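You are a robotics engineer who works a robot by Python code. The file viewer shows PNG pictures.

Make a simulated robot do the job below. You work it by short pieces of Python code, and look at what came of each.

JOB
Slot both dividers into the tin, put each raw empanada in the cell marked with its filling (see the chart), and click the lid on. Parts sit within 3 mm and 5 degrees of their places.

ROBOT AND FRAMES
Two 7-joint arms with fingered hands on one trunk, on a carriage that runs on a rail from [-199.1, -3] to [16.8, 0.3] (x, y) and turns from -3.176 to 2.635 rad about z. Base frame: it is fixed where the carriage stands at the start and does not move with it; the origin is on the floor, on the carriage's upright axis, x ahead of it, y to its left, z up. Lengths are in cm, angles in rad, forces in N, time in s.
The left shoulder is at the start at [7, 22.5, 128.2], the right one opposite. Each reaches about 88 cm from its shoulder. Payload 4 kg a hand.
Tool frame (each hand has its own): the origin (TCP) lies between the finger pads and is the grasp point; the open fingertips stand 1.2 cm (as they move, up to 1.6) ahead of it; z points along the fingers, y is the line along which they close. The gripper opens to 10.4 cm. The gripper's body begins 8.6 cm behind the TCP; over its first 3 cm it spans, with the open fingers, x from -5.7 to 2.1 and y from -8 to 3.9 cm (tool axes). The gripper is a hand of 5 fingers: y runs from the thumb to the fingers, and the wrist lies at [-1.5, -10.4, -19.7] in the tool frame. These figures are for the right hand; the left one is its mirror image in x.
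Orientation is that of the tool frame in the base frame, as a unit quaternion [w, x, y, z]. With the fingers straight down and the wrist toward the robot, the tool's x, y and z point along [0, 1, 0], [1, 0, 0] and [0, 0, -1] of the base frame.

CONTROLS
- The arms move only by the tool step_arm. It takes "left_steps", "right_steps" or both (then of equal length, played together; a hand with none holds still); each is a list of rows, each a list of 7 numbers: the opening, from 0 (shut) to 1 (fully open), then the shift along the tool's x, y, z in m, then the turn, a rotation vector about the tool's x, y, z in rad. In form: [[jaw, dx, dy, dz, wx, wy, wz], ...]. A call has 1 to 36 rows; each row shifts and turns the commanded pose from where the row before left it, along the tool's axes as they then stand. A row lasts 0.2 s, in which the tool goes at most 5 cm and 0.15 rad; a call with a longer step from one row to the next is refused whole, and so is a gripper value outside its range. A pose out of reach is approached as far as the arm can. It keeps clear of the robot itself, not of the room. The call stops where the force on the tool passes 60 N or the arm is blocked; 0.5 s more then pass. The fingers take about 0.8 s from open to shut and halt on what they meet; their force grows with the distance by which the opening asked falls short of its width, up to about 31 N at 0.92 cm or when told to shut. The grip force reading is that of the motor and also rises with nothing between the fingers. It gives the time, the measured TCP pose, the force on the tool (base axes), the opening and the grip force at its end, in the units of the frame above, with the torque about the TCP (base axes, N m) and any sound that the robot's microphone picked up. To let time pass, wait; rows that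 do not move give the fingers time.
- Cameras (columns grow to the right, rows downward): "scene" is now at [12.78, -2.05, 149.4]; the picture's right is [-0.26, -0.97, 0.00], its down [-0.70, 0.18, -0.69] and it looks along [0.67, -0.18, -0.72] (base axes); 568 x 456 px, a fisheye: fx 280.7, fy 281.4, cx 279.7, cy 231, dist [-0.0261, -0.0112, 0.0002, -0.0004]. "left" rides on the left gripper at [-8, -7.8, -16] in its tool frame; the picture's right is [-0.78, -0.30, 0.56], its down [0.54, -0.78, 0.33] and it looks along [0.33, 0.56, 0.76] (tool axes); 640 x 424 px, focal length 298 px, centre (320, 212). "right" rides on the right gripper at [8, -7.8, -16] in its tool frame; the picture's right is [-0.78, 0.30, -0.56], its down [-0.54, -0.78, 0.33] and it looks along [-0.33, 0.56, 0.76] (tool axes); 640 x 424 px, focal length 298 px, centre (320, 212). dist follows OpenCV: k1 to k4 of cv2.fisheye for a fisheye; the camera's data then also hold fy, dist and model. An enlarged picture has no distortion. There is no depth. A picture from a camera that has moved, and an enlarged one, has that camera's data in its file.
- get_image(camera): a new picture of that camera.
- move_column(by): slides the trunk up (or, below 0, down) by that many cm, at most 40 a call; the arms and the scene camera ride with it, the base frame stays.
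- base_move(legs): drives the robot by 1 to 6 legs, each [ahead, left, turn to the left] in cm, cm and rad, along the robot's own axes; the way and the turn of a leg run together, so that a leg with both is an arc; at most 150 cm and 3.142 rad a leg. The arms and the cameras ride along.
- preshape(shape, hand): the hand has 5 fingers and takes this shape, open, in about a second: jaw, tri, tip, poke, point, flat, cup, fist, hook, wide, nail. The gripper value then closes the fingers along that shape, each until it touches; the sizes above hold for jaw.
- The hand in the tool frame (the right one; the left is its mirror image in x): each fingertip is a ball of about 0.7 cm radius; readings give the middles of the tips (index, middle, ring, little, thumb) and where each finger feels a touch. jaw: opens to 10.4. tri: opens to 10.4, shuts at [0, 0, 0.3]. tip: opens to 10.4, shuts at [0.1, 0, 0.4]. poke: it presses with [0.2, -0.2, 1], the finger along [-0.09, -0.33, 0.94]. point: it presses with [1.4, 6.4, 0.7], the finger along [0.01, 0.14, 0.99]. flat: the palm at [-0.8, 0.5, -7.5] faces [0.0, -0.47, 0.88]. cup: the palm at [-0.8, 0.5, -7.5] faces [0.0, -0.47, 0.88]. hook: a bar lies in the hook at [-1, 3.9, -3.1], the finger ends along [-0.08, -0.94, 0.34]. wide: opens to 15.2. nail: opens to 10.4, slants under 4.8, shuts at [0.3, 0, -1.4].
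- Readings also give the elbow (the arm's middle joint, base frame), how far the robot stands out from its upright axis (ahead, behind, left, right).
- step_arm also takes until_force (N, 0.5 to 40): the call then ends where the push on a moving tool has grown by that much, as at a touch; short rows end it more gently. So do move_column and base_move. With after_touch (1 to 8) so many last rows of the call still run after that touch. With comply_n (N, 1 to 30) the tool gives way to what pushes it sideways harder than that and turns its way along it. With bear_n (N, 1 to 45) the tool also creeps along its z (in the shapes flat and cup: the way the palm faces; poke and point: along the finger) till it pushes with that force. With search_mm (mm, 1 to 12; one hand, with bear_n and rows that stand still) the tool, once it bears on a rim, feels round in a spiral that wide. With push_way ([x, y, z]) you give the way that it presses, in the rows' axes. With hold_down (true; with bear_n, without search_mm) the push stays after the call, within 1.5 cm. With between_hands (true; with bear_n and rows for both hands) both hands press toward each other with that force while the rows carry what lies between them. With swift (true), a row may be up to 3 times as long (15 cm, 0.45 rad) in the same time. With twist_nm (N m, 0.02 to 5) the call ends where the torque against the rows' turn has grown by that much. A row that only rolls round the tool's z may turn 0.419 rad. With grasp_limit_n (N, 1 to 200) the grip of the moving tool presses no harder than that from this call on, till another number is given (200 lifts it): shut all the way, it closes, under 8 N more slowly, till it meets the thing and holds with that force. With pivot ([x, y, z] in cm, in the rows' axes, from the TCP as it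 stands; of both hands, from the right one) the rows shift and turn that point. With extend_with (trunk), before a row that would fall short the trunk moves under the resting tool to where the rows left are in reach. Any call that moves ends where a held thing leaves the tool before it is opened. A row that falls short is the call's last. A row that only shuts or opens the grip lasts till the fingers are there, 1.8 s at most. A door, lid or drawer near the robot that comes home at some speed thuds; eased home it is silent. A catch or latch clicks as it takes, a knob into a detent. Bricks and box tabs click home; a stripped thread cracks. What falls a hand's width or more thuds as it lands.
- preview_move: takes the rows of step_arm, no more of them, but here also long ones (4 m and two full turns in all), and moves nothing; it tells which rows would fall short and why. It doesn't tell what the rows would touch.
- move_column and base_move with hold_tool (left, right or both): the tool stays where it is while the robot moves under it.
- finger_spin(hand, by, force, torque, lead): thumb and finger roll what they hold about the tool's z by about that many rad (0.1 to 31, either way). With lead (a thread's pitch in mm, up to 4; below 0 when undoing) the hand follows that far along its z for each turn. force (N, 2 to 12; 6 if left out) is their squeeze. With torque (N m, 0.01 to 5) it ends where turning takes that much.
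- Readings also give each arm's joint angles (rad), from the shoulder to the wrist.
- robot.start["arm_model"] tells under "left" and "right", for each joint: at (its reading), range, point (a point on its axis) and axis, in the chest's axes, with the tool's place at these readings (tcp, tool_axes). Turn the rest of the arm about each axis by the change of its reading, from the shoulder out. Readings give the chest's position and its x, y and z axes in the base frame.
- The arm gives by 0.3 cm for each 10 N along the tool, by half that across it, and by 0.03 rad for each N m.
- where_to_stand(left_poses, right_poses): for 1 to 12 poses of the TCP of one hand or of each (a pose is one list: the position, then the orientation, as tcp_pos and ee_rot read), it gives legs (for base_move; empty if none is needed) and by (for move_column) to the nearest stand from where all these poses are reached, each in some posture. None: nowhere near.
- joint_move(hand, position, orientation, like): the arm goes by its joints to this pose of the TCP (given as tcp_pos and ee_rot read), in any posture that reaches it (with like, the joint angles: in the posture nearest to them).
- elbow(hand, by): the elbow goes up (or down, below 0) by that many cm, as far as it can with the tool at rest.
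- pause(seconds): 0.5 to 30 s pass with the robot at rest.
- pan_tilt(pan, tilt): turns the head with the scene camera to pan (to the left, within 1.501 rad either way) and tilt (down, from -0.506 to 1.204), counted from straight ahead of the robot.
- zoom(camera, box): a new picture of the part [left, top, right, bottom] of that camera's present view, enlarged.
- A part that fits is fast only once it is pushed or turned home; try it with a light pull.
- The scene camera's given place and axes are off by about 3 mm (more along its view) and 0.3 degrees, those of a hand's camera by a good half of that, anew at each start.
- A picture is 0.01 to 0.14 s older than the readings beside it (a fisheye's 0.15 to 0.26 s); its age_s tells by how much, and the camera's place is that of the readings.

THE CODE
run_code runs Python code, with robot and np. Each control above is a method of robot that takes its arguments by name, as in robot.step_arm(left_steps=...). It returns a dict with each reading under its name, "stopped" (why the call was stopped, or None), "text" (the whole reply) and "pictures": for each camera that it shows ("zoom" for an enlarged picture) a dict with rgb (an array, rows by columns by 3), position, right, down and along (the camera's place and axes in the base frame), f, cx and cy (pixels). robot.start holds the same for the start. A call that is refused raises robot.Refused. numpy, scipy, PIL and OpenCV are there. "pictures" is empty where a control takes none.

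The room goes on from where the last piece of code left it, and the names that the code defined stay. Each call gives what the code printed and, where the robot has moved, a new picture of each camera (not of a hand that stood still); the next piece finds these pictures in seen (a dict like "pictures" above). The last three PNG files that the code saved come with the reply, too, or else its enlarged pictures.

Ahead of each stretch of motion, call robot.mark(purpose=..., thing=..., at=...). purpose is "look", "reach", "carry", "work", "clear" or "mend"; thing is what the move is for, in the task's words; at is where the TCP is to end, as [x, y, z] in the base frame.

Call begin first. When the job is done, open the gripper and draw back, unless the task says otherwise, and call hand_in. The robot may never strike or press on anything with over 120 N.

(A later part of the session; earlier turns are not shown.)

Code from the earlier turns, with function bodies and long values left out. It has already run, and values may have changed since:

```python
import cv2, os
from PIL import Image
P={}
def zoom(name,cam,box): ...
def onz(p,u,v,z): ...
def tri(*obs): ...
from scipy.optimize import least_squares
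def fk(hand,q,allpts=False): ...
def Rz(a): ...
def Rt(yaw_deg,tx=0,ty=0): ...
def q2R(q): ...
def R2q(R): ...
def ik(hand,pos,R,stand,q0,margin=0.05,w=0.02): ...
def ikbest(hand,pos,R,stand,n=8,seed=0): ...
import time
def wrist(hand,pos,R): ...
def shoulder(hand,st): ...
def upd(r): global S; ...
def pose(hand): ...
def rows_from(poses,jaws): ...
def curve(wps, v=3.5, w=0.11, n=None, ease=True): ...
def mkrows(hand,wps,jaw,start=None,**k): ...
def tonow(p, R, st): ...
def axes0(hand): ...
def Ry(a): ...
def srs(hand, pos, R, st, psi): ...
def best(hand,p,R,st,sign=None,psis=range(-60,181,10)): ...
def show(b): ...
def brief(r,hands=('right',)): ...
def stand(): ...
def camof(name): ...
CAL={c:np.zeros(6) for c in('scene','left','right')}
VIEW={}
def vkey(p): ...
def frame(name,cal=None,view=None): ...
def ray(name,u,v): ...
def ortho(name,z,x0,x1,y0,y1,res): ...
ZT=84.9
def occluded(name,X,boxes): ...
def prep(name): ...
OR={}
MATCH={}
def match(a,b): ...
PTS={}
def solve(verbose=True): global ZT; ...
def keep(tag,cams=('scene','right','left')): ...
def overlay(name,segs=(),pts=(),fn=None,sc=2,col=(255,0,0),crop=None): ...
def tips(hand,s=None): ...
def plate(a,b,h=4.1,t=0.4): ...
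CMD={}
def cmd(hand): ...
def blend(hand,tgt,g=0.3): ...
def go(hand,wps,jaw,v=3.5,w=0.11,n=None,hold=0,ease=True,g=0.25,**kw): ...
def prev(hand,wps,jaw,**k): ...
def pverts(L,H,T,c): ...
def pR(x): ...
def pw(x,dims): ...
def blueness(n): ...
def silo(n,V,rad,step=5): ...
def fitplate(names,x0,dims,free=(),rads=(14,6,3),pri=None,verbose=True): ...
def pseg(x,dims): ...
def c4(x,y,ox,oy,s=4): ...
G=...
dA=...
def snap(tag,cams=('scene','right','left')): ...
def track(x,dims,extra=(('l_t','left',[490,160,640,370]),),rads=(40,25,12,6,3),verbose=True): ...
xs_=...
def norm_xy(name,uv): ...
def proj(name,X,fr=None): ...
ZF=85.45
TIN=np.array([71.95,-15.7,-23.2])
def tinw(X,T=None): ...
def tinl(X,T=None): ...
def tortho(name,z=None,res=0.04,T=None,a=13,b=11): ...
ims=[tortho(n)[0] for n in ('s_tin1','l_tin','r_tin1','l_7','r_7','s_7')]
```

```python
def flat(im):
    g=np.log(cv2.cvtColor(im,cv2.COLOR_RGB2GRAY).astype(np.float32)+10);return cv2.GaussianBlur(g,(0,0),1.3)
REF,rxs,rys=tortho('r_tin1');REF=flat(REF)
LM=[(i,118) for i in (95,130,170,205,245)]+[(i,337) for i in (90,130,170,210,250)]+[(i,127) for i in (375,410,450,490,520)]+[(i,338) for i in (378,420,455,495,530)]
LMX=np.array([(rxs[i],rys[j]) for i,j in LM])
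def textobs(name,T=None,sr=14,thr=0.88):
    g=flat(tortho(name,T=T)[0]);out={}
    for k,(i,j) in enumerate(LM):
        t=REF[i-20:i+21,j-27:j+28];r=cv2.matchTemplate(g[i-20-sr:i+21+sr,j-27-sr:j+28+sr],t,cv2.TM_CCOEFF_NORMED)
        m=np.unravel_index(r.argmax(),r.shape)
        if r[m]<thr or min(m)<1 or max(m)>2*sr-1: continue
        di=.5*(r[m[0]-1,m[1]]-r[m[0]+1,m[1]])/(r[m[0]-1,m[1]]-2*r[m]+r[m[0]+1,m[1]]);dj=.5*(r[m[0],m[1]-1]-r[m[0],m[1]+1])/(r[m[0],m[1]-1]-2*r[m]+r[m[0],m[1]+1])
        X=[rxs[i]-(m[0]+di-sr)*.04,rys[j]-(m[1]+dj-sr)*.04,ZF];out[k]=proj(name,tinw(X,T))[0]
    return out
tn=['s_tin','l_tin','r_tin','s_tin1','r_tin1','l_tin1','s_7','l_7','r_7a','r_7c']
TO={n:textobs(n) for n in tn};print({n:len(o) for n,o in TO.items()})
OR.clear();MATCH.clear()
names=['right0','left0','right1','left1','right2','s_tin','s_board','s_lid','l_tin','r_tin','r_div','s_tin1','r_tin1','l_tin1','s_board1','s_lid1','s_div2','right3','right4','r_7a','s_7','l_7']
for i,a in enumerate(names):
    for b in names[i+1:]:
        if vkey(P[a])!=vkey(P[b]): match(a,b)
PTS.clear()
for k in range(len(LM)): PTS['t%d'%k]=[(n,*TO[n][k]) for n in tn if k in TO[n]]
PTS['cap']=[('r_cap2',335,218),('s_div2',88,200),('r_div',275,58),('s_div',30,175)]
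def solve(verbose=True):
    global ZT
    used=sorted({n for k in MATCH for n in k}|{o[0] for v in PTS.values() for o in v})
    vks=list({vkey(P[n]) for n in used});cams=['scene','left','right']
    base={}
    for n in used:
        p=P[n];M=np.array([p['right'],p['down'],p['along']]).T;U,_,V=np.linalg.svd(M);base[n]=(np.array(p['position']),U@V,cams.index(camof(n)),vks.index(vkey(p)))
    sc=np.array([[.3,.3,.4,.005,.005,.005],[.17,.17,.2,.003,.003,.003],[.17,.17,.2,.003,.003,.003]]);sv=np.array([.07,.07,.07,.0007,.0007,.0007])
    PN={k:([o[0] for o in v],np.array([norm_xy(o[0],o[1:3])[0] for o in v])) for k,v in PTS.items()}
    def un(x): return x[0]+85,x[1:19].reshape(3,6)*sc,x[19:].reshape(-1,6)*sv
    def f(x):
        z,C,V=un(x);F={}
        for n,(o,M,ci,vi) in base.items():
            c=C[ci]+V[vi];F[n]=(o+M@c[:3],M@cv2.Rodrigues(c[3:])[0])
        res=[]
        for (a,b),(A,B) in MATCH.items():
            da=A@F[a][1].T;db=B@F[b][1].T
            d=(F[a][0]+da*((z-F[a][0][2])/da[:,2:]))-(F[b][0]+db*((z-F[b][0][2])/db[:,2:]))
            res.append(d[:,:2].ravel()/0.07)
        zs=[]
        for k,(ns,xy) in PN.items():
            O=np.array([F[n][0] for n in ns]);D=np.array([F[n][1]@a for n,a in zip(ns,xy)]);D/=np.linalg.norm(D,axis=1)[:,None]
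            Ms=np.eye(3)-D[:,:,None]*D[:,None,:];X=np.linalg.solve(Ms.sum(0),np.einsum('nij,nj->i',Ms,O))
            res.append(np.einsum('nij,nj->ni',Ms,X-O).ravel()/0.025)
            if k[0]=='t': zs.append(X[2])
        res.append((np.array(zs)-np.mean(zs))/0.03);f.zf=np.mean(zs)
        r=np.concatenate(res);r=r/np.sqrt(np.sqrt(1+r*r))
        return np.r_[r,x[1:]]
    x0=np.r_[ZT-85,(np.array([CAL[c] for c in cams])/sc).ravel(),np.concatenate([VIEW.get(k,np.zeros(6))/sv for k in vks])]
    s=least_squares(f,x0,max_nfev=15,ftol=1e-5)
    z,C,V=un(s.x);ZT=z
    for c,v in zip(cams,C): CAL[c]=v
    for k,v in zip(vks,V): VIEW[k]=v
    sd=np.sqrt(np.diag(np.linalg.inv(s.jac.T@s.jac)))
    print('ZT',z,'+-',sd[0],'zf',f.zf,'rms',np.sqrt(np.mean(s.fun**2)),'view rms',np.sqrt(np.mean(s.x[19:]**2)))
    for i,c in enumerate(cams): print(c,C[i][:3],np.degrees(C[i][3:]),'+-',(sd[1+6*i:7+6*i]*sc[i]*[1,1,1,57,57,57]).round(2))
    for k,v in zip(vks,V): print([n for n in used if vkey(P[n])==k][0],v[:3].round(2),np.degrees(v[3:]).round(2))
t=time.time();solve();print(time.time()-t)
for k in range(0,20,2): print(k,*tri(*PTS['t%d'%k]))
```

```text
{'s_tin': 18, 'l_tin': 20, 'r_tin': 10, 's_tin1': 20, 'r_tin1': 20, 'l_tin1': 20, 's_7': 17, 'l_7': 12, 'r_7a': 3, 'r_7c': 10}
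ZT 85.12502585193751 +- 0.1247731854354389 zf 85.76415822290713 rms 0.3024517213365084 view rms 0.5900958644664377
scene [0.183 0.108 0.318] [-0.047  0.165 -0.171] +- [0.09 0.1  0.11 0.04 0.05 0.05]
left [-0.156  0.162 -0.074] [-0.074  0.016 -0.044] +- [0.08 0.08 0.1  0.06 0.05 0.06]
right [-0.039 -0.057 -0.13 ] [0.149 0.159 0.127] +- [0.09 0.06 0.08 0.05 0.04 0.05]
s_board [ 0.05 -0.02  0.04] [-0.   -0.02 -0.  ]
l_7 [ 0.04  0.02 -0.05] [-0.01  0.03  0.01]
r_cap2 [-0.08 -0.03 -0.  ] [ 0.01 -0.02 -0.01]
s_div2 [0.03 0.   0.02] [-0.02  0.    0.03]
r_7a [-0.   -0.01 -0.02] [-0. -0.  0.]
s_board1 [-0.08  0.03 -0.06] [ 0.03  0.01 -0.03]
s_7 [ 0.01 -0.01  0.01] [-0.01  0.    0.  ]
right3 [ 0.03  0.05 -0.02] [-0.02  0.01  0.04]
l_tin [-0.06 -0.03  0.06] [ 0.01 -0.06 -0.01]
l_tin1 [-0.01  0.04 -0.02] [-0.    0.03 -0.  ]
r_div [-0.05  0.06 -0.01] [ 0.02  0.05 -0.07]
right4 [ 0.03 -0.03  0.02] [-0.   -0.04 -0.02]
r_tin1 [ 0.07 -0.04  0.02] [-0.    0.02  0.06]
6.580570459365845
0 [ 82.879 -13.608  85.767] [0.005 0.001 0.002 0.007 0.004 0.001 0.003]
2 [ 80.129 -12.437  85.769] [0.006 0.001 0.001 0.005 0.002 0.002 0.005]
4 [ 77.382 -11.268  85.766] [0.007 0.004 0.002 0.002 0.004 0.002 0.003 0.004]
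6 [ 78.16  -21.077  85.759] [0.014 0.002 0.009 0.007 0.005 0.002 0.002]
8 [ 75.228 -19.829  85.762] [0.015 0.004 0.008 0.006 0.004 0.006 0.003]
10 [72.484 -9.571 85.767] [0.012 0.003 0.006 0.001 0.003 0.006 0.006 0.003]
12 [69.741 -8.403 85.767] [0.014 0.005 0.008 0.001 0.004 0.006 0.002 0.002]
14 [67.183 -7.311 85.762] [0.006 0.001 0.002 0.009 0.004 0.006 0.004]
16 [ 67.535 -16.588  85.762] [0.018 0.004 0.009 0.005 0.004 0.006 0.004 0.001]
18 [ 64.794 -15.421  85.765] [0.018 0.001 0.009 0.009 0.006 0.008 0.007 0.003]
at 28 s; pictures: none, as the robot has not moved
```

```python
ZF=85.764
r5=textobs('r_5a');print(len(r5))
def refit_view(obs,T=None,sp=0.08,sr=0.001,verbose=False):
    # obs: {picture:{k:uv}} of one camera pose; adjusts that view to the tin's lettering
    n0=next(iter(obs));key=vkey(P[n0])
    def f(v):
        res=[v/np.array([sp]*3+[sr]*3)]
        for n,o in obs.items():
            if not o: continue
            fr=frame(n,view=v);X=tinw(np.c_[LMX[list(o)],np.full(len(o),ZF)],T);d=np.linalg.norm(X-fr[0],axis=1)[:,None]
            res.append(((proj(n,X,fr)-np.array(list(o.values())))*d/P[n]['f']/0.01).ravel())
        return np.concatenate(res)
    s=least_squares(f,np.zeros(6),loss='soft_l1');VIEW[key]=s.x
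    if verbose: print(n0,{n:len(o) for n,o in obs.items()},s.x[:3],np.degrees(s.x[3:]),np.sqrt(np.mean(s.fun**2)).round(2))
LMW=np.array([tri(*PTS['t%d'%k])[0] for k in range(20)])
LMX=tinl(LMW)[:,:2]
# new reference picture of the lettering at the true floor height
REF,rxs,rys=tortho('r_tin1');REF=flat(REF)
LM=[(int(round((13-x)/.04)),int(round((11-y)/.04))) for x,y in LMX];LMX=np.array([(rxs[i],rys[j]) for i,j in LM])
refit_view({n:textobs(n) for n in('r_5a','right5','r_gL5','r_gF5')},verbose=True)
refit_view({n:textobs(n) for n in('s_5',)},verbose=True);refit_view({n:textobs(n) for n in('l_5',)},verbose=True)
GX={}
for k,o in G.items(): X,e=tri(*o);GX[k]=tinl(X)[0];print(k,GX[k],e)
print('near tips',tinl([onz('l_5',*c4(1061,735,0,0,2),89.6),onz('l_5',*c4(1119,745,0,0,2),89.6)]))
xA0,dA=fitplate(['r_div2','r_A3','r_div','s_div2'],[88.64,-57.98,90.65,91.3,0,0],[22.8,4.1,.4,.2],free=(0,1),rads=(10,6,4,3))
xB0,dB=fitplate(['r_div2','r_div','s_div2'],[82.62,-58.13,90.65,91.3,0,0],[17.8,4.1,.4,.2],free=(0,1),rads=(10,6,4,3))
x7,_=fitplate(['r_7a','r_7b','l_7'],xs_,dA,rads=(12,6,3));fitplate(['r_7a','r_7b','l_7'],xs_,dA,rads=(12,6,3),free=(0,1));fitplate(['r_7a','r_7b','l_7','s_7'],xs_,dA,rads=(12,6,3))
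ims=[tortho(n,z=90.6,res=0.03)[0] for n in ('s_tin1','l_tin','r_tin1','l_7','r_7','s_tin')]
Image.fromarray(np.vstack([np.hstack(ims[:3]),np.hstack(ims[3:])])).save('a.png')
```

```text
3
r_5a {'r_5a': 3, 'right5': 14, 'r_gL5': 0, 'r_gF5': 0} [ 0.014  0.011 -0.023] [0.013 0.009 0.071] 0.35
s_5 {'s_5': 17} [ 0.003 -0.004  0.074] [-0.01  -0.006  0.014] 0.22
l_5 {'l_5': 12} [ 0.042  0.031 -0.054] [0.017 0.037 0.026] 0.5
gF_l [10.928  0.684 89.687] [0.042 0.068 0.006 0.034]
gF_r [10.917 -0.302 89.731] [0.049 0.052 0.019 0.03 ]
gL_n [ 0.633  8.53  89.732] [0.045 0.023 0.037]
gL_f [ 1.642  8.576 89.682] [0.041 0.034 0.05 ]
gR_n [ 0.717 -8.261 89.727] [0.021 0.021]
gR_f [ 1.652 -8.201 89.621] [0.15 0.15]
near tips [[-11.136   0.93   89.6  ]
 [-11.016  -0.407  89.6  ]]
[ 88.714 -57.87   90.51   91.759   0.017  -0.473] [22.817  4.145  0.4    0.2  ] {'r_div2': (65, 0.42), 'r_A3': (58, 0.42), 'r_div': (92, 0.28), 's_div2': (104, 0.28)}
[ 82.748 -58.08   90.492  91.704   0.076  -0.602] [17.81  4.16  0.4   0.2 ] {'r_div2': (133, 0.27), 'r_div': (74, 0.28), 's_div2': (107, 0.33)}
[ 72.442 -15.477  96.079 -32.394   1.744  -0.478] [22.817  4.145  0.4    0.2  ] {'r_7a': (79, 0.36), 'r_7b': (52, 0.43), 'l_7': (27, 0.21)}
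[ 72.452 -15.483  96.08  -32.444   1.813  -0.832] [22.802  4.194  0.4    0.2  ] {'r_7a': (79, 0.35), 'r_7b': (53, 0.5), 'l_7': (27, 0.16)}
[ 72.427 -15.499  96.034 -32.402   1.688  -0.415] [22.817  4.145  0.4    0.2  ] {'r_7a': (79, 0.36), 'r_7b': (47, 0.44), 'l_7': (27, 0.67), 's_7': (42, 1.3)}
at 28 s; pictures: none, as the robot has not moved
```

View /workdir/runs/start0/a.png

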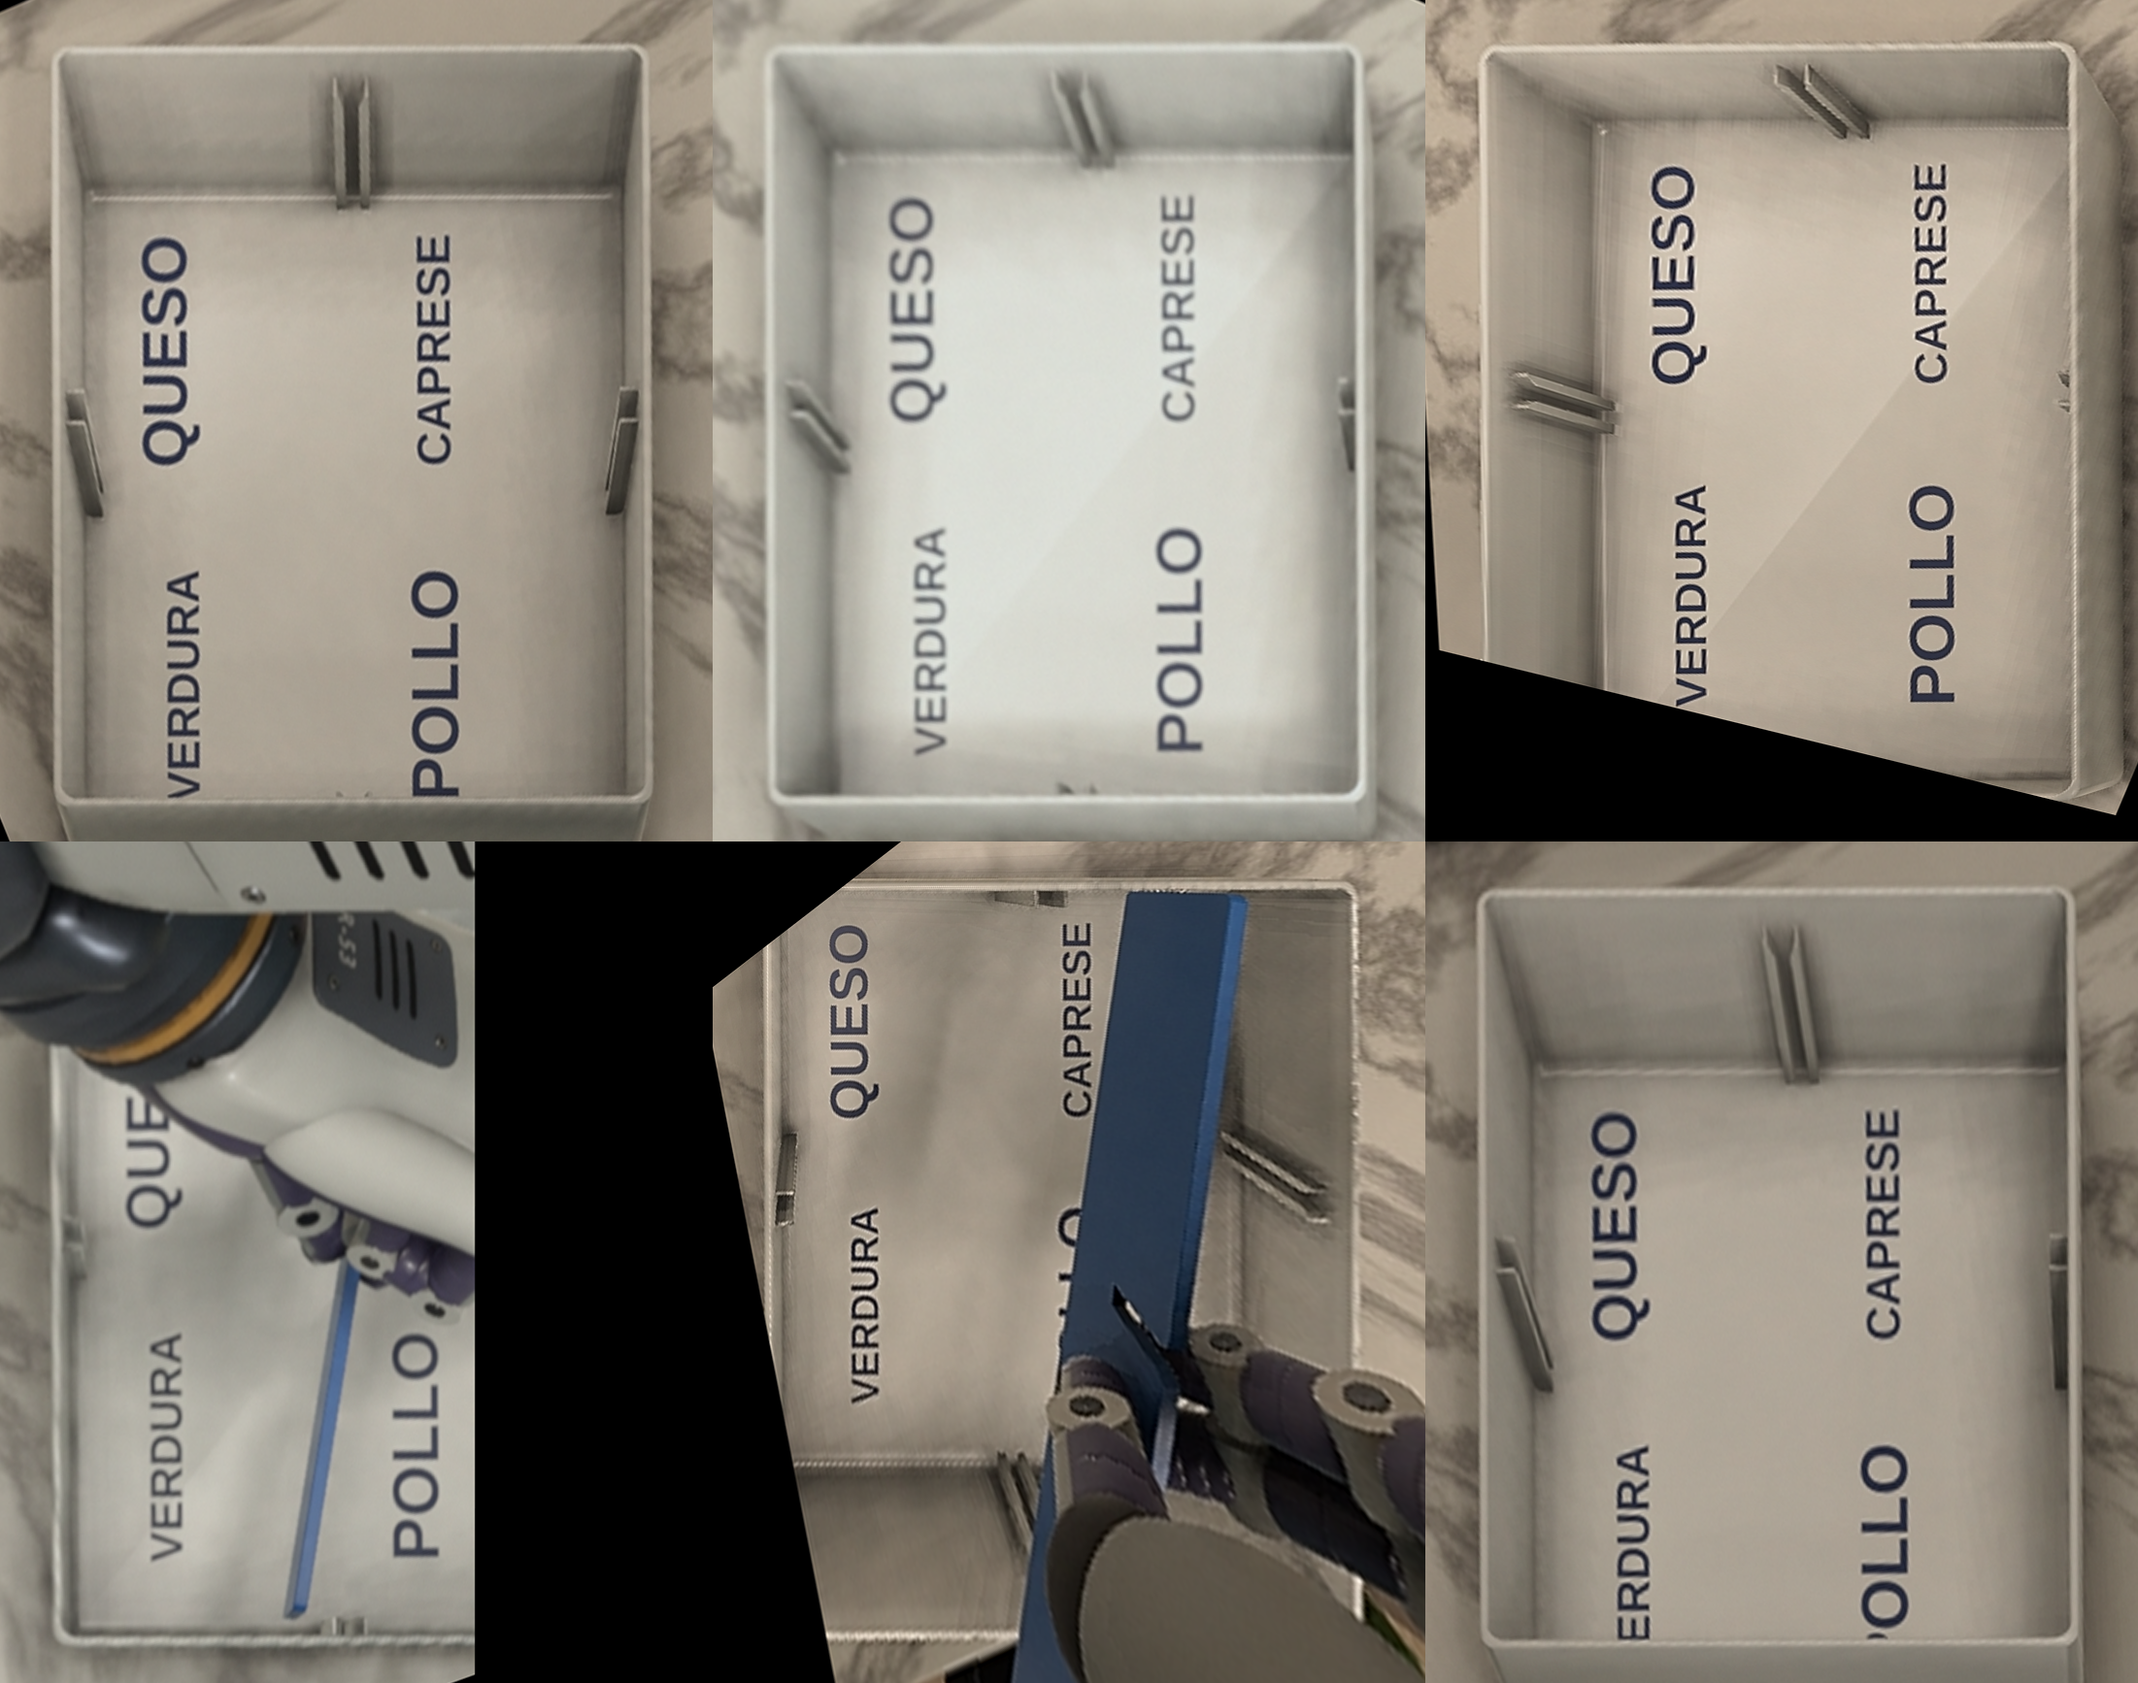

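```python
def retarget(hand,x,xt):
    p,R=cmd(hand);D=pR(xt)@pR(x).T
    return np.array(xt[:3])+D@(p-np.array(x[:3])),D@R
def tgtA(z): return np.r_[tinw((-0.02,0.2,z))[0],TIN[2]+0.03,0,0]
x7m=np.array([72.44,-15.48,96.07,-32.1,1.75,-0.4])
tp=retarget('right',x7m,tgtA(95.2));print(tp[0],tgtA(95.2))
r=go('right',[tp],0,v=1,w=0.05,hold=2,g=0)
def tview(tag,views,T=None):
    by={}
    for n,c,b in views:
        P[n+tag]=(robot.zoom(camera=c,box=b)['pictures']['zoom'] if b else robot.get_image(camera=c)['pictures'][c]);by.setdefault(c,[]).append(n+tag)
    for c,ns in by.items(): VIEW.pop(vkey(P[ns[0]]),None);refit_view({n:textobs(n,T) for n in ns},T,verbose=True)
    return [n+tag for n,c,b in views]
VA=(('r_a','right',[70,65,310,225]),('r_b','right',[250,240,430,380]),('r_c','right',[0,160,330,424]),('l_a','left',[490,160,640,370]),('s_a','scene',[288,226,388,326]))
ns=tview('8',VA)
x8,_=fitplate(['r_a8','r_b8','r_c8','l_a8'],tgtA(95.2),dA,rads=(25,12,6,3));x8s,_=fitplate(ns,x8,dA,rads=(8,5,3));print('target',tgtA(95.2))
overlay('s_a8',pseg(x8,dA),fn='s8.png');overlay('r_c8',pseg(x8,dA),fn='r8.png')
```

```text
[ 71.277 -15.769  94.078] [ 72.01  -15.508  95.2   -23.17    0.      0.   ]
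t 29.7 stopped: None | base [16.2, 0.04, 0.258] chest z 128.16
  right [ 71.38 -15.75  94.27] ypr [-104.03    0.1   -15.18] F [0.4, 0.1, -0.7] T [0.01, -0.01, 0.0] w 0.0 grip 6.0 q [1.607, 0.625, -2.08, 1.433, 1.709, -1.78, 2.758]
   ["right joints allow a turn about the tool's z of: [0.524, -2.443]", 'left_mean force: [0.27, -0.13, -0.33]', 'right_mean force: [-0.42, -0.28, -0.5]', 'right_touch: [[1.0, -0.12, 0.45], [-0.75, -0.4, 0.44], -, -, [-0.01, -0.68, 0.32]]']
r_a8 {'r_a8': 0, 'r_b8': 0, 'r_c8': 10} [-0.042 -0.021 -0.156] [ 0.019 -0.013 -0.023] 0.45
l_a8 {'l_a8': 10} [ 0.039  0.021 -0.058] [0.003 0.042 0.021] 0.37
s_a8 {'s_a8': 17} [ 0.009 -0.004  0.033] [-0.004  0.005  0.009] 0.19
[ 72.092 -15.611  95.129 -26.874   3.075   1.821] [22.817  4.145  0.4    0.2  ] {'r_a8': (72, 0.49), 'r_b8': (69, 0.49), 'r_c8': (86, 0.41), 'l_a8': (29, 0.38)}
[ 72.092 -15.601  95.146 -26.832   3.029   1.867] [22.817  4.145  0.4    0.2  ] {'r_a8': (72, 0.48), 'r_b8': (70, 0.52), 'r_c8': (85, 0.42), 'l_a8': (29, 0.38), 's_a8': (58, 1.84)}
target [ 72.01  -15.508  95.2   -23.17    0.      0.   ]
at 30 s; pictures: scene, right, s8.png, r8.png
```

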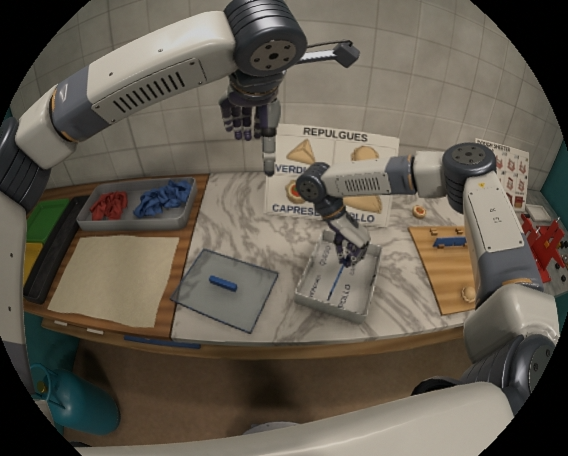

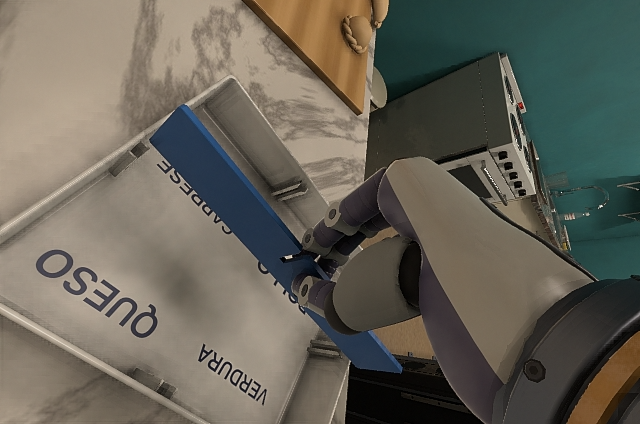

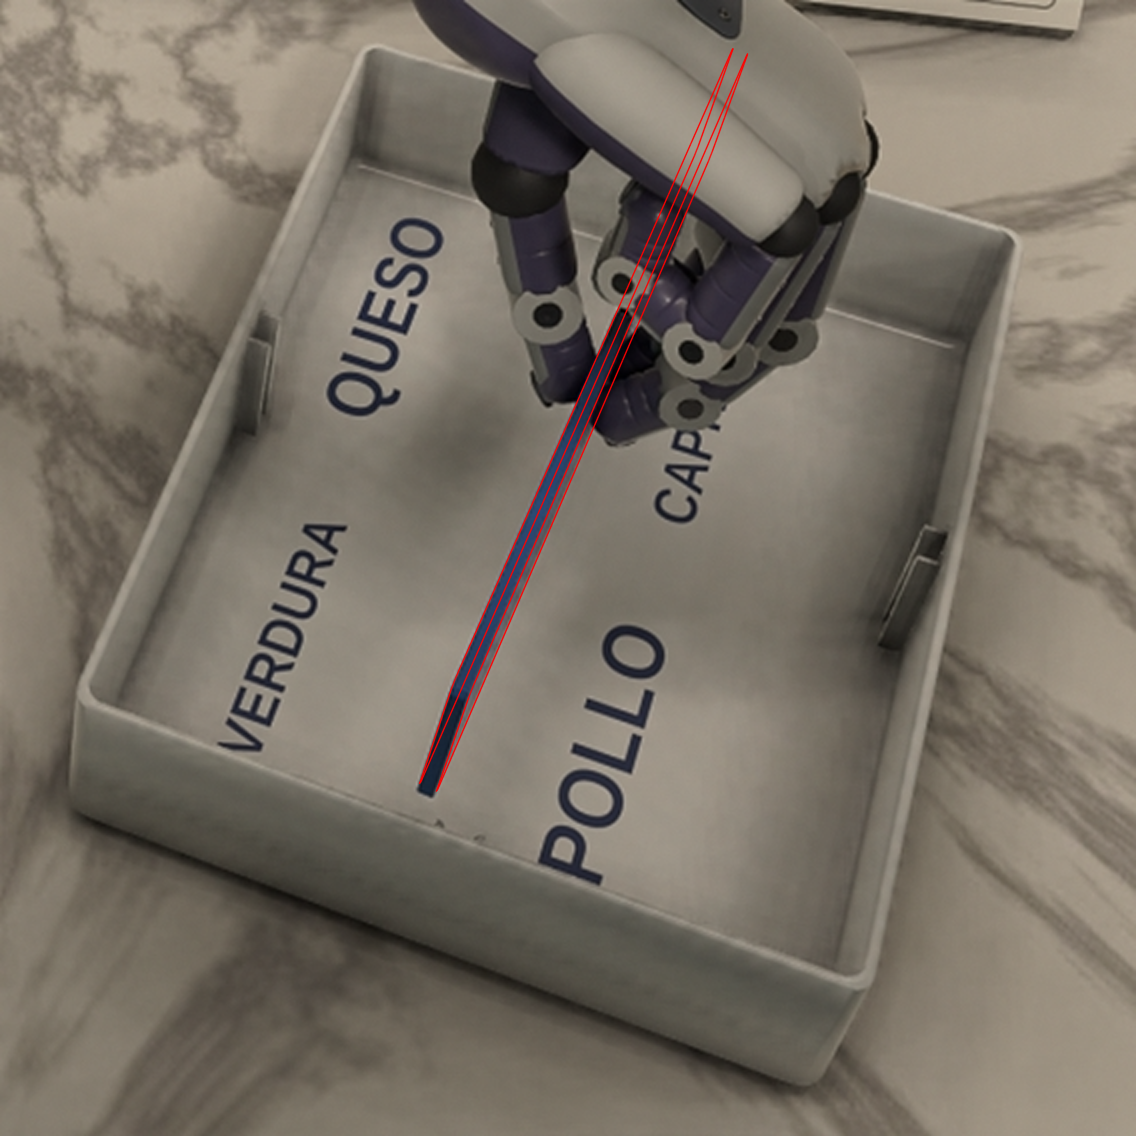

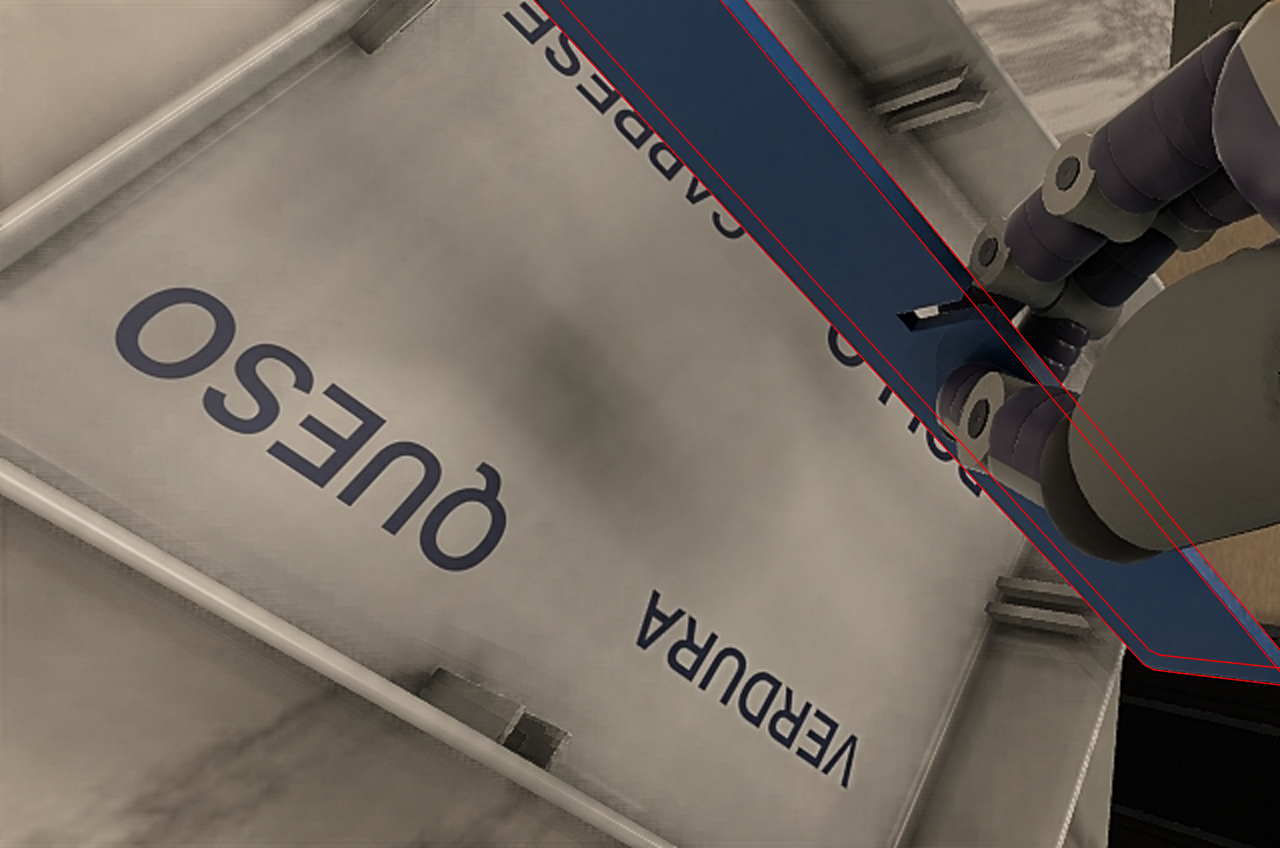

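```python
def ends(x,dims,T=None):
    R=pR(x);L,H=dims[:2]
    e=tinl(np.array([[L/2,0,-H],[-L/2,0,-H],[L/2,0,0],[-L/2,0,0]])@R.T+x[:3],T)-[-0.02,0.2,0]
    return e
def meas(x,dims,views,tag='t',T=None):
    by={}
    for n,c,b in views:
        P[n+tag]=robot.zoom(camera=c,box=b)['pictures']['zoom'];by.setdefault(c,[]).append(n+tag)
    for c,ns in by.items(): VIEW.pop(vkey(P[ns[0]]),None);refit_view({n:textobs(n,T) for n in ns},T)
    x,_=fitplate([n+tag for n,c,b in views],x,dims,rads=(25,12,6,3));e=ends(x,dims,T);print('    bottom ends',e[0].round(2),e[1].round(2));return x
xs_=x8
r=brief(robot.step_arm(right_steps=[[0,0,0,0,0,0,0]]*2,grasp_limit_n=4))
xs_=meas(xs_,dA,VA[:4])
for i in range(3):
    r=upd(robot.pause(seconds=0.5));xs_=meas(xs_,dA,VA[:4])
overlay('r_at',pseg(xs_,dA),fn='r9.png')
```

```text
t 30.6 stopped: None | base [16.2, 0.04, 0.258] chest z 128.16
  right [ 71.38 -15.75  94.28] ypr [-104.16    0.2   -15.19] F [1.1, -0.1, 0.6] T [0.01, -0.01, -0.02] w 0.0 grip 4.1 q [1.607, 0.625, -2.08, 1.433, 1.709, -1.78, 2.759]
   ["right joints allow a turn about the tool's z of: [0.524, -2.443]", 'left_mean force: [-0.02, 0.02, 0.2]', 'right_mean force: [0.33, 0.28, -0.53]', 'right_touch: [[1.04, -0.1, 0.47], [-0.84, -0.38, 0.42], -, -, [0.03, -0.69, 0.4]]']
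[ 72.035 -15.581  95.123 -25.4     1.312   2.895] [22.817  4.145  0.4    0.2  ] {'r_at': (75, 0.53), 'r_bt': (69, 0.48), 'r_ct': (92, 0.51), 'l_at': (29, 0.53)}
    bottom ends [11.36 -0.28 90.72] [-11.43   0.59  91.25]
[ 72.027 -15.594  95.132 -24.83    1.336   2.149] [22.817  4.145  0.4    0.2  ] {'r_at': (75, 0.59), 'r_bt': (68, 0.55), 'r_ct': (90, 0.55), 'l_at': (29, 0.41)}
    bottom ends [11.36 -0.24 90.73] [-11.44   0.41  91.26]
[ 72.029 -15.594  95.137 -24.835   1.336   2.15 ] [22.817  4.145  0.4    0.2  ] {'r_at': (75, 0.57), 'r_bt': (68, 0.53), 'r_ct': (90, 0.53), 'l_at': (29, 0.41)}
    bottom ends [11.36 -0.24 90.73] [-11.44   0.41  91.26]
[ 72.028 -15.593  95.136 -24.831   1.329   2.142] [22.817  4.145  0.4    0.2  ] {'r_at': (75, 0.58), 'r_bt': (69, 0.53), 'r_ct': (89, 0.53), 'l_at': (29, 0.38)}
    bottom ends [11.36 -0.24 90.73] [-11.44   0.41  91.26]
at 32 s; pictures: scene, r9.png
```

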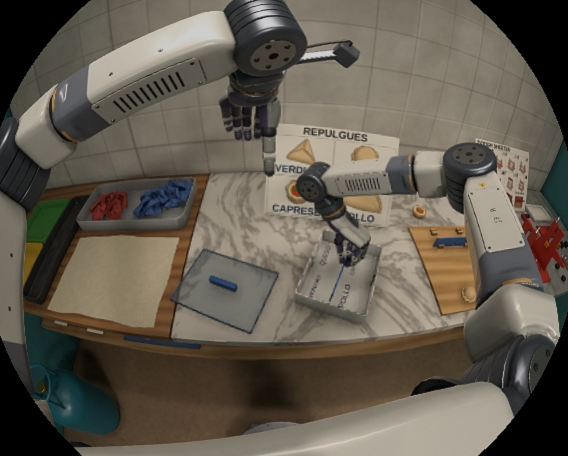

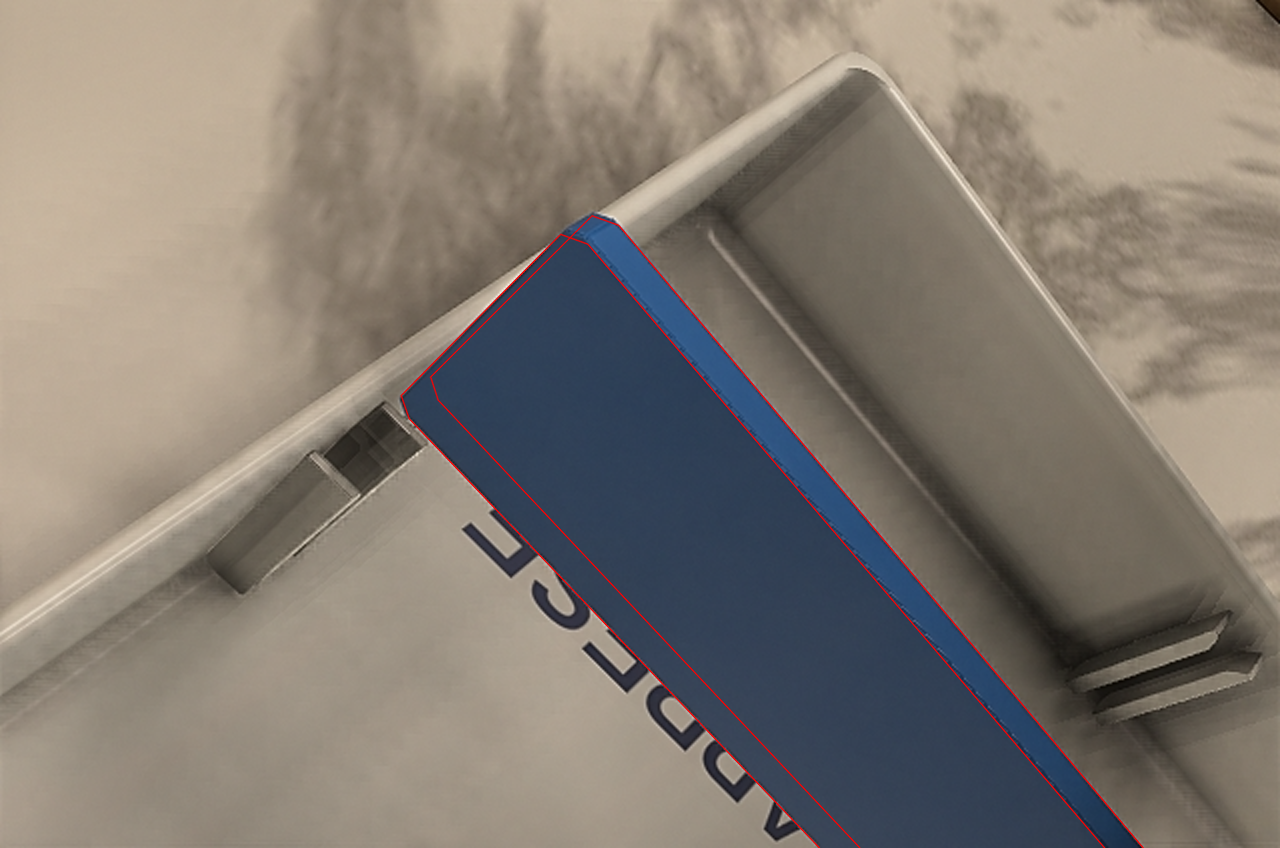

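```python
r=go('right',[retarget('right',xs_,tgtA(95.0)),retarget('right',xs_,tgtA(94.15))],0,n=5,hold=1,g=0,until_force=3)
xs_=meas(tgtA(94.15),dA,VA[:4])
overlay('r_at',pseg(xs_,dA),fn='r10.png')
```

```text
t 33.7 stopped: None | base [16.2, 0.04, 0.258] chest z 128.16
  right [ 71.43 -15.85  93.23] ypr [-102.35   -2.13  -14.22] F [-0.1, 0.5, 0.1] T [0.02, 0.02, -0.03] w 0.0 grip 3.6 q [1.588, 0.592, -2.096, 1.422, 1.676, -1.785, 2.768]
   ["right joints allow a turn about the tool's z of: [0.524, -2.443]", 'right_touch: [[0.95, -0.13, 0.41], [-0.75, -0.39, 0.43], -, -, [-0.02, -0.67, 0.29]]']
[ 72.011 -15.522  94.048 -23.274   3.431  -0.242] [22.817  4.145  0.4    0.2  ] {'r_at': (71, 0.39), 'r_bt': (71, 0.72), 'r_ct': (88, 0.32), 'l_at': (28, 0.47)}
    bottom ends [11.15 -0.04 89.23] [-11.63  -0.01  90.59]
at 34 s; pictures: scene, right, r10.png
```

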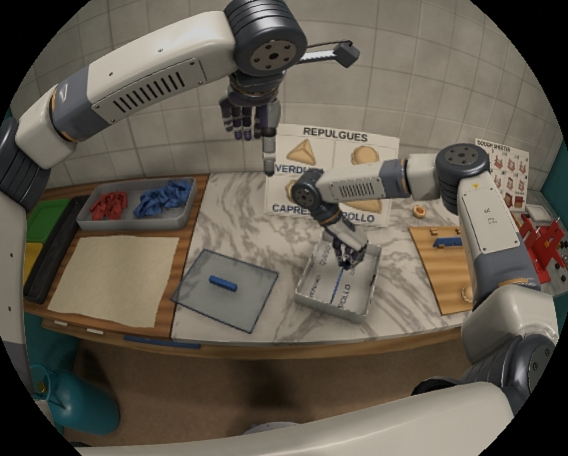

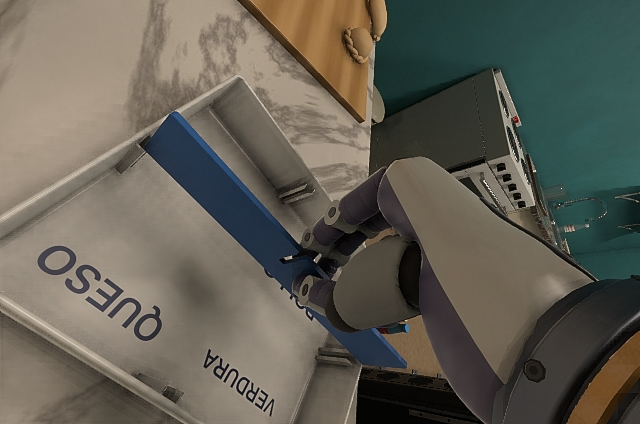

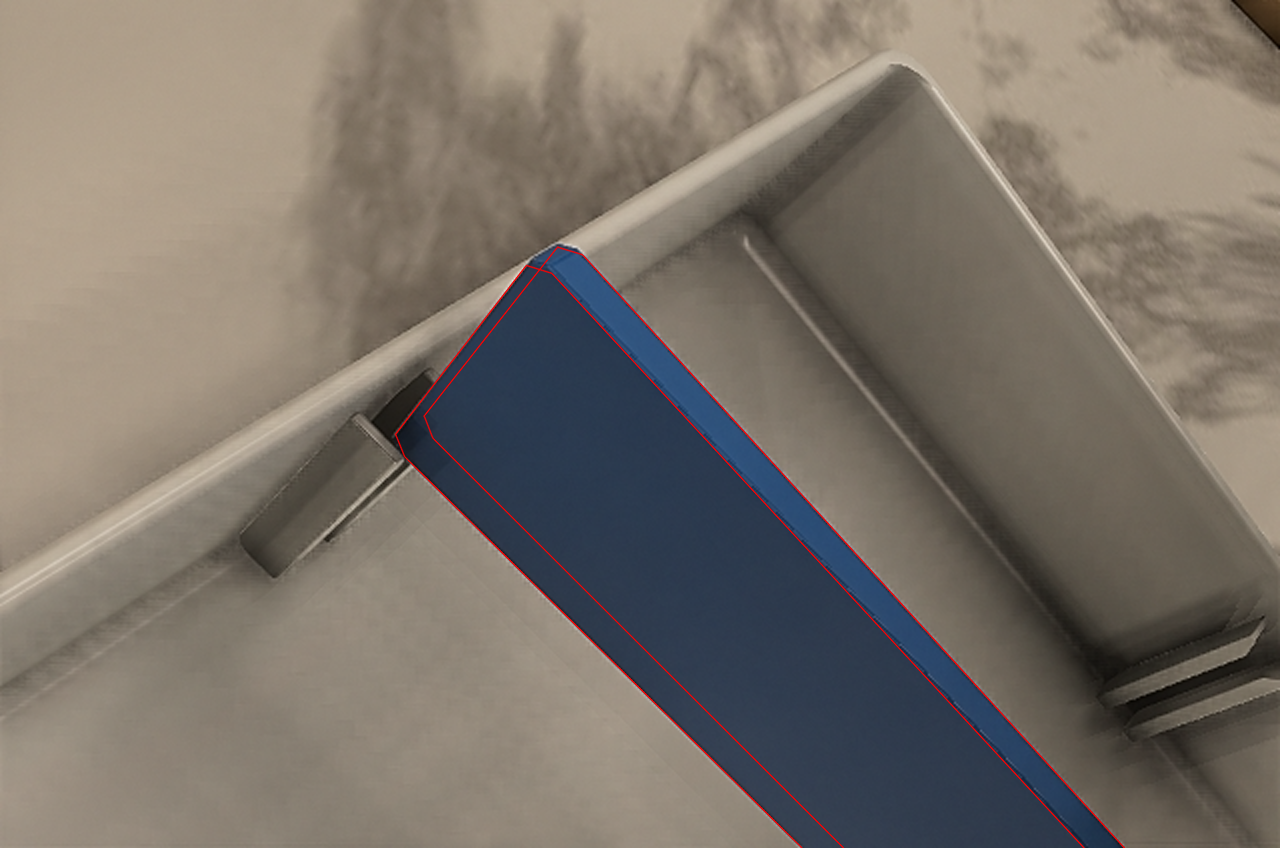

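```python
ex=Rz(np.radians(TIN[2]))[:,0];ey=Rz(np.radians(TIN[2]))[:,1]
x1=xs_.copy();x1[:3]+=0.27*ex+[0,0,0.05]
x2=tgtA(93.35);x2[:3]+=0.04*ex
rows=[retarget('right',xs_,x1),retarget('right',xs_,x2)]
ps=[cmd('right'),rows[0],rows[0]]+curve([rows[0],rows[1]],n=4)[1:]
r=brief(robot.step_arm(right_steps=rows_from(ps,[0]*6)+[[0]*7],until_force=4));CMD['right']=None if r['stopped'] else rows[1]
xs_=meas(x2,dA,VA[:4])
overlay('r_at',pseg(xs_,dA),fn='r11.png')
```

```text
t 35.4 stopped: None | base [16.2, 0.04, 0.258] chest z 128.16
  right [ 71.57 -15.8   92.55] ypr [-102.46   -2.46  -10.82] F [-0.4, 0.0, -0.1] T [-0.03, 0.03, -0.03] w 0.0 grip 4.6 q [1.585, 0.59, -2.105, 1.452, 1.637, -1.761, 2.829]
   ["right joints allow a turn about the tool's z of: [0.524, -2.443]", 'right_touch: [[0.98, -0.09, 0.47], [-0.82, -0.35, 0.3], -, -, [-0.13, -0.74, 0.23]]']
[ 72.037 -15.434  93.449 -22.762  -1.212  -0.647] [22.817  4.145  0.4    0.2  ] {'r_at': (74, 0.41), 'r_bt': (66, 0.59), 'r_ct': (89, 0.32), 'l_at': (25, 0.35)}
    bottom ends [11.49  0.12 89.55] [-11.32  -0.05  89.06]
at 35 s; pictures: scene, right, r11.png
```

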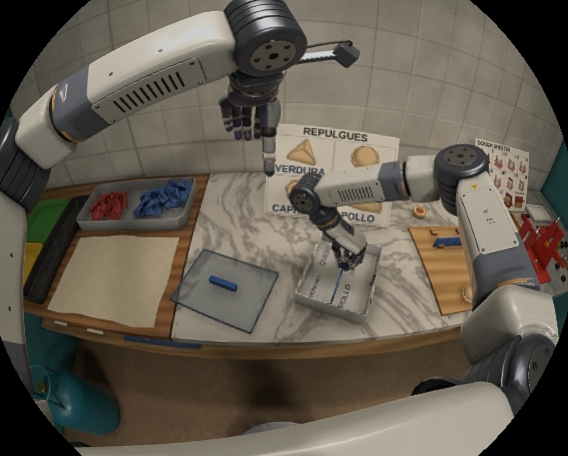

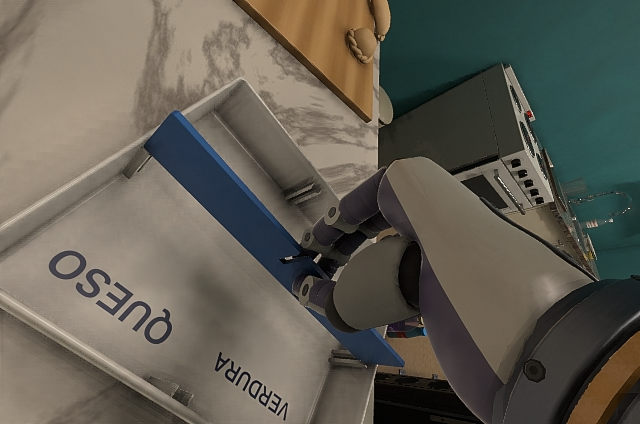

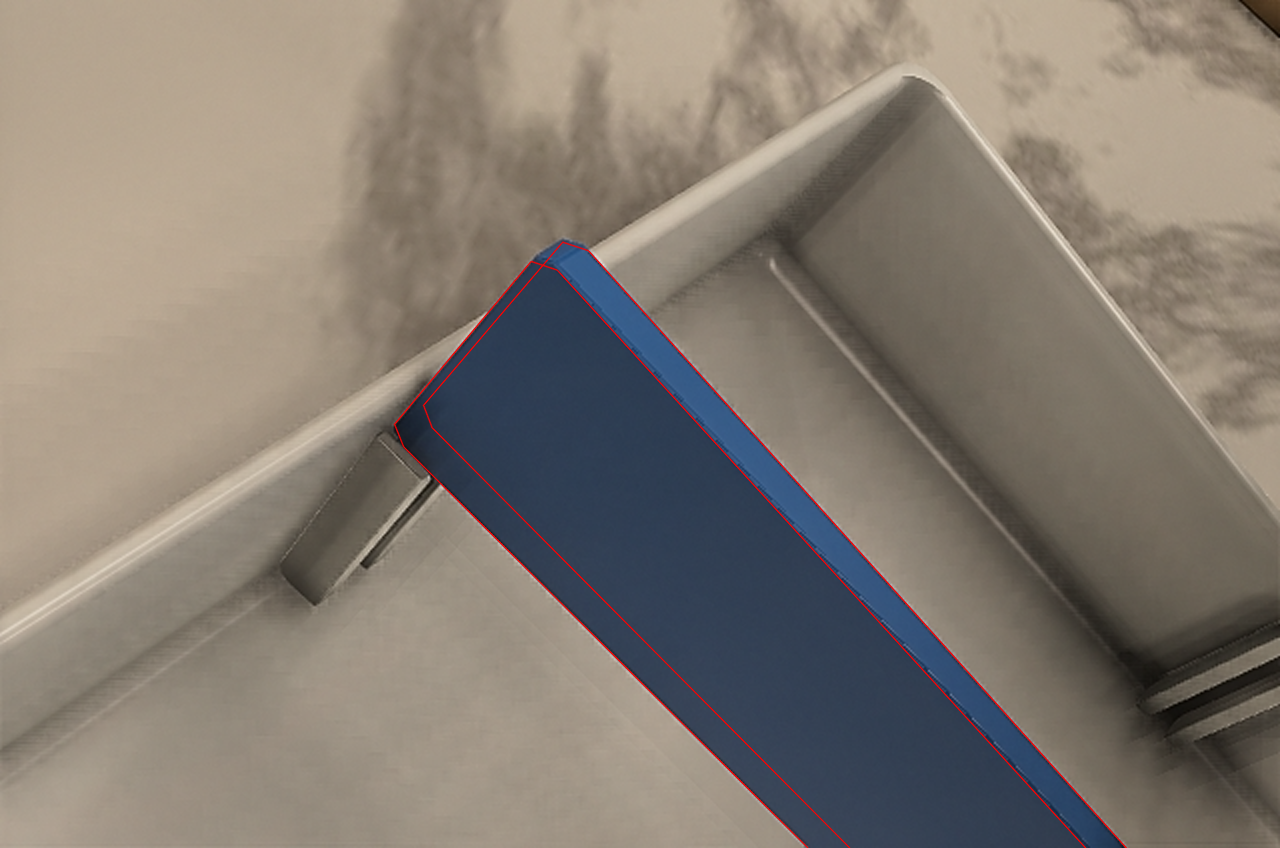

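```python
robot.mark(purpose='work',thing='long divider',at=[71.5,-15.85,89.0])
p,R=cmd('right')
r=go('right',[(p-0.04*ex-0.05*ey+[0,0,-1.3],R)],0,n=4,hold=1,g=0,until_force=4)
xs_=meas(tgtA(92.15),dA,VA[:4])
overlay('r_at',pseg(xs_,dA),fn='r12.png')
```

```text
t 36.8 stopped: stopped in row 4 (right hand): the force on the tool changed by as much as was asked; the commanded pose now lies on the row's line, as far along as the tool got | base [16.2, 0.04, 0.258] chest z 128.16
  right [ 71.4  -15.68  91.86] ypr [-102.46   -2.46  -10.82] F [-0.7, -0.8, -0.3] T [-0.01, 0.0, 0.02] w 0.0 grip 4.2 q [1.569, 0.586, -2.103, 1.443, 1.63, -1.752, 2.827]
   ["right joints allow a turn about the tool's z of: [0.524, -2.443]", "stopped in row 4 (right hand): the force on the tool changed by as much as was asked; the commanded pose now lies on the row's line, as far along as the tool got", 'right_touch: [[0.99, -0.06, 0.38], [-0.86, -0.37, 0.44], -, -, [0.02, -0.6, 0.28]]']
[ 71.965 -15.466  92.832 -22.969  -2.033  -0.59 ] [22.817  4.145  0.4    0.2  ] {'r_at': (69, 0.4), 'r_bt': (61, 0.57), 'r_ct': (84, 0.35), 'l_at': (25, 0.34)}
    bottom ends [11.49  0.02 89.1 ] [-11.31  -0.07  88.29]
at 37 s; pictures: scene, right, r12.png
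```

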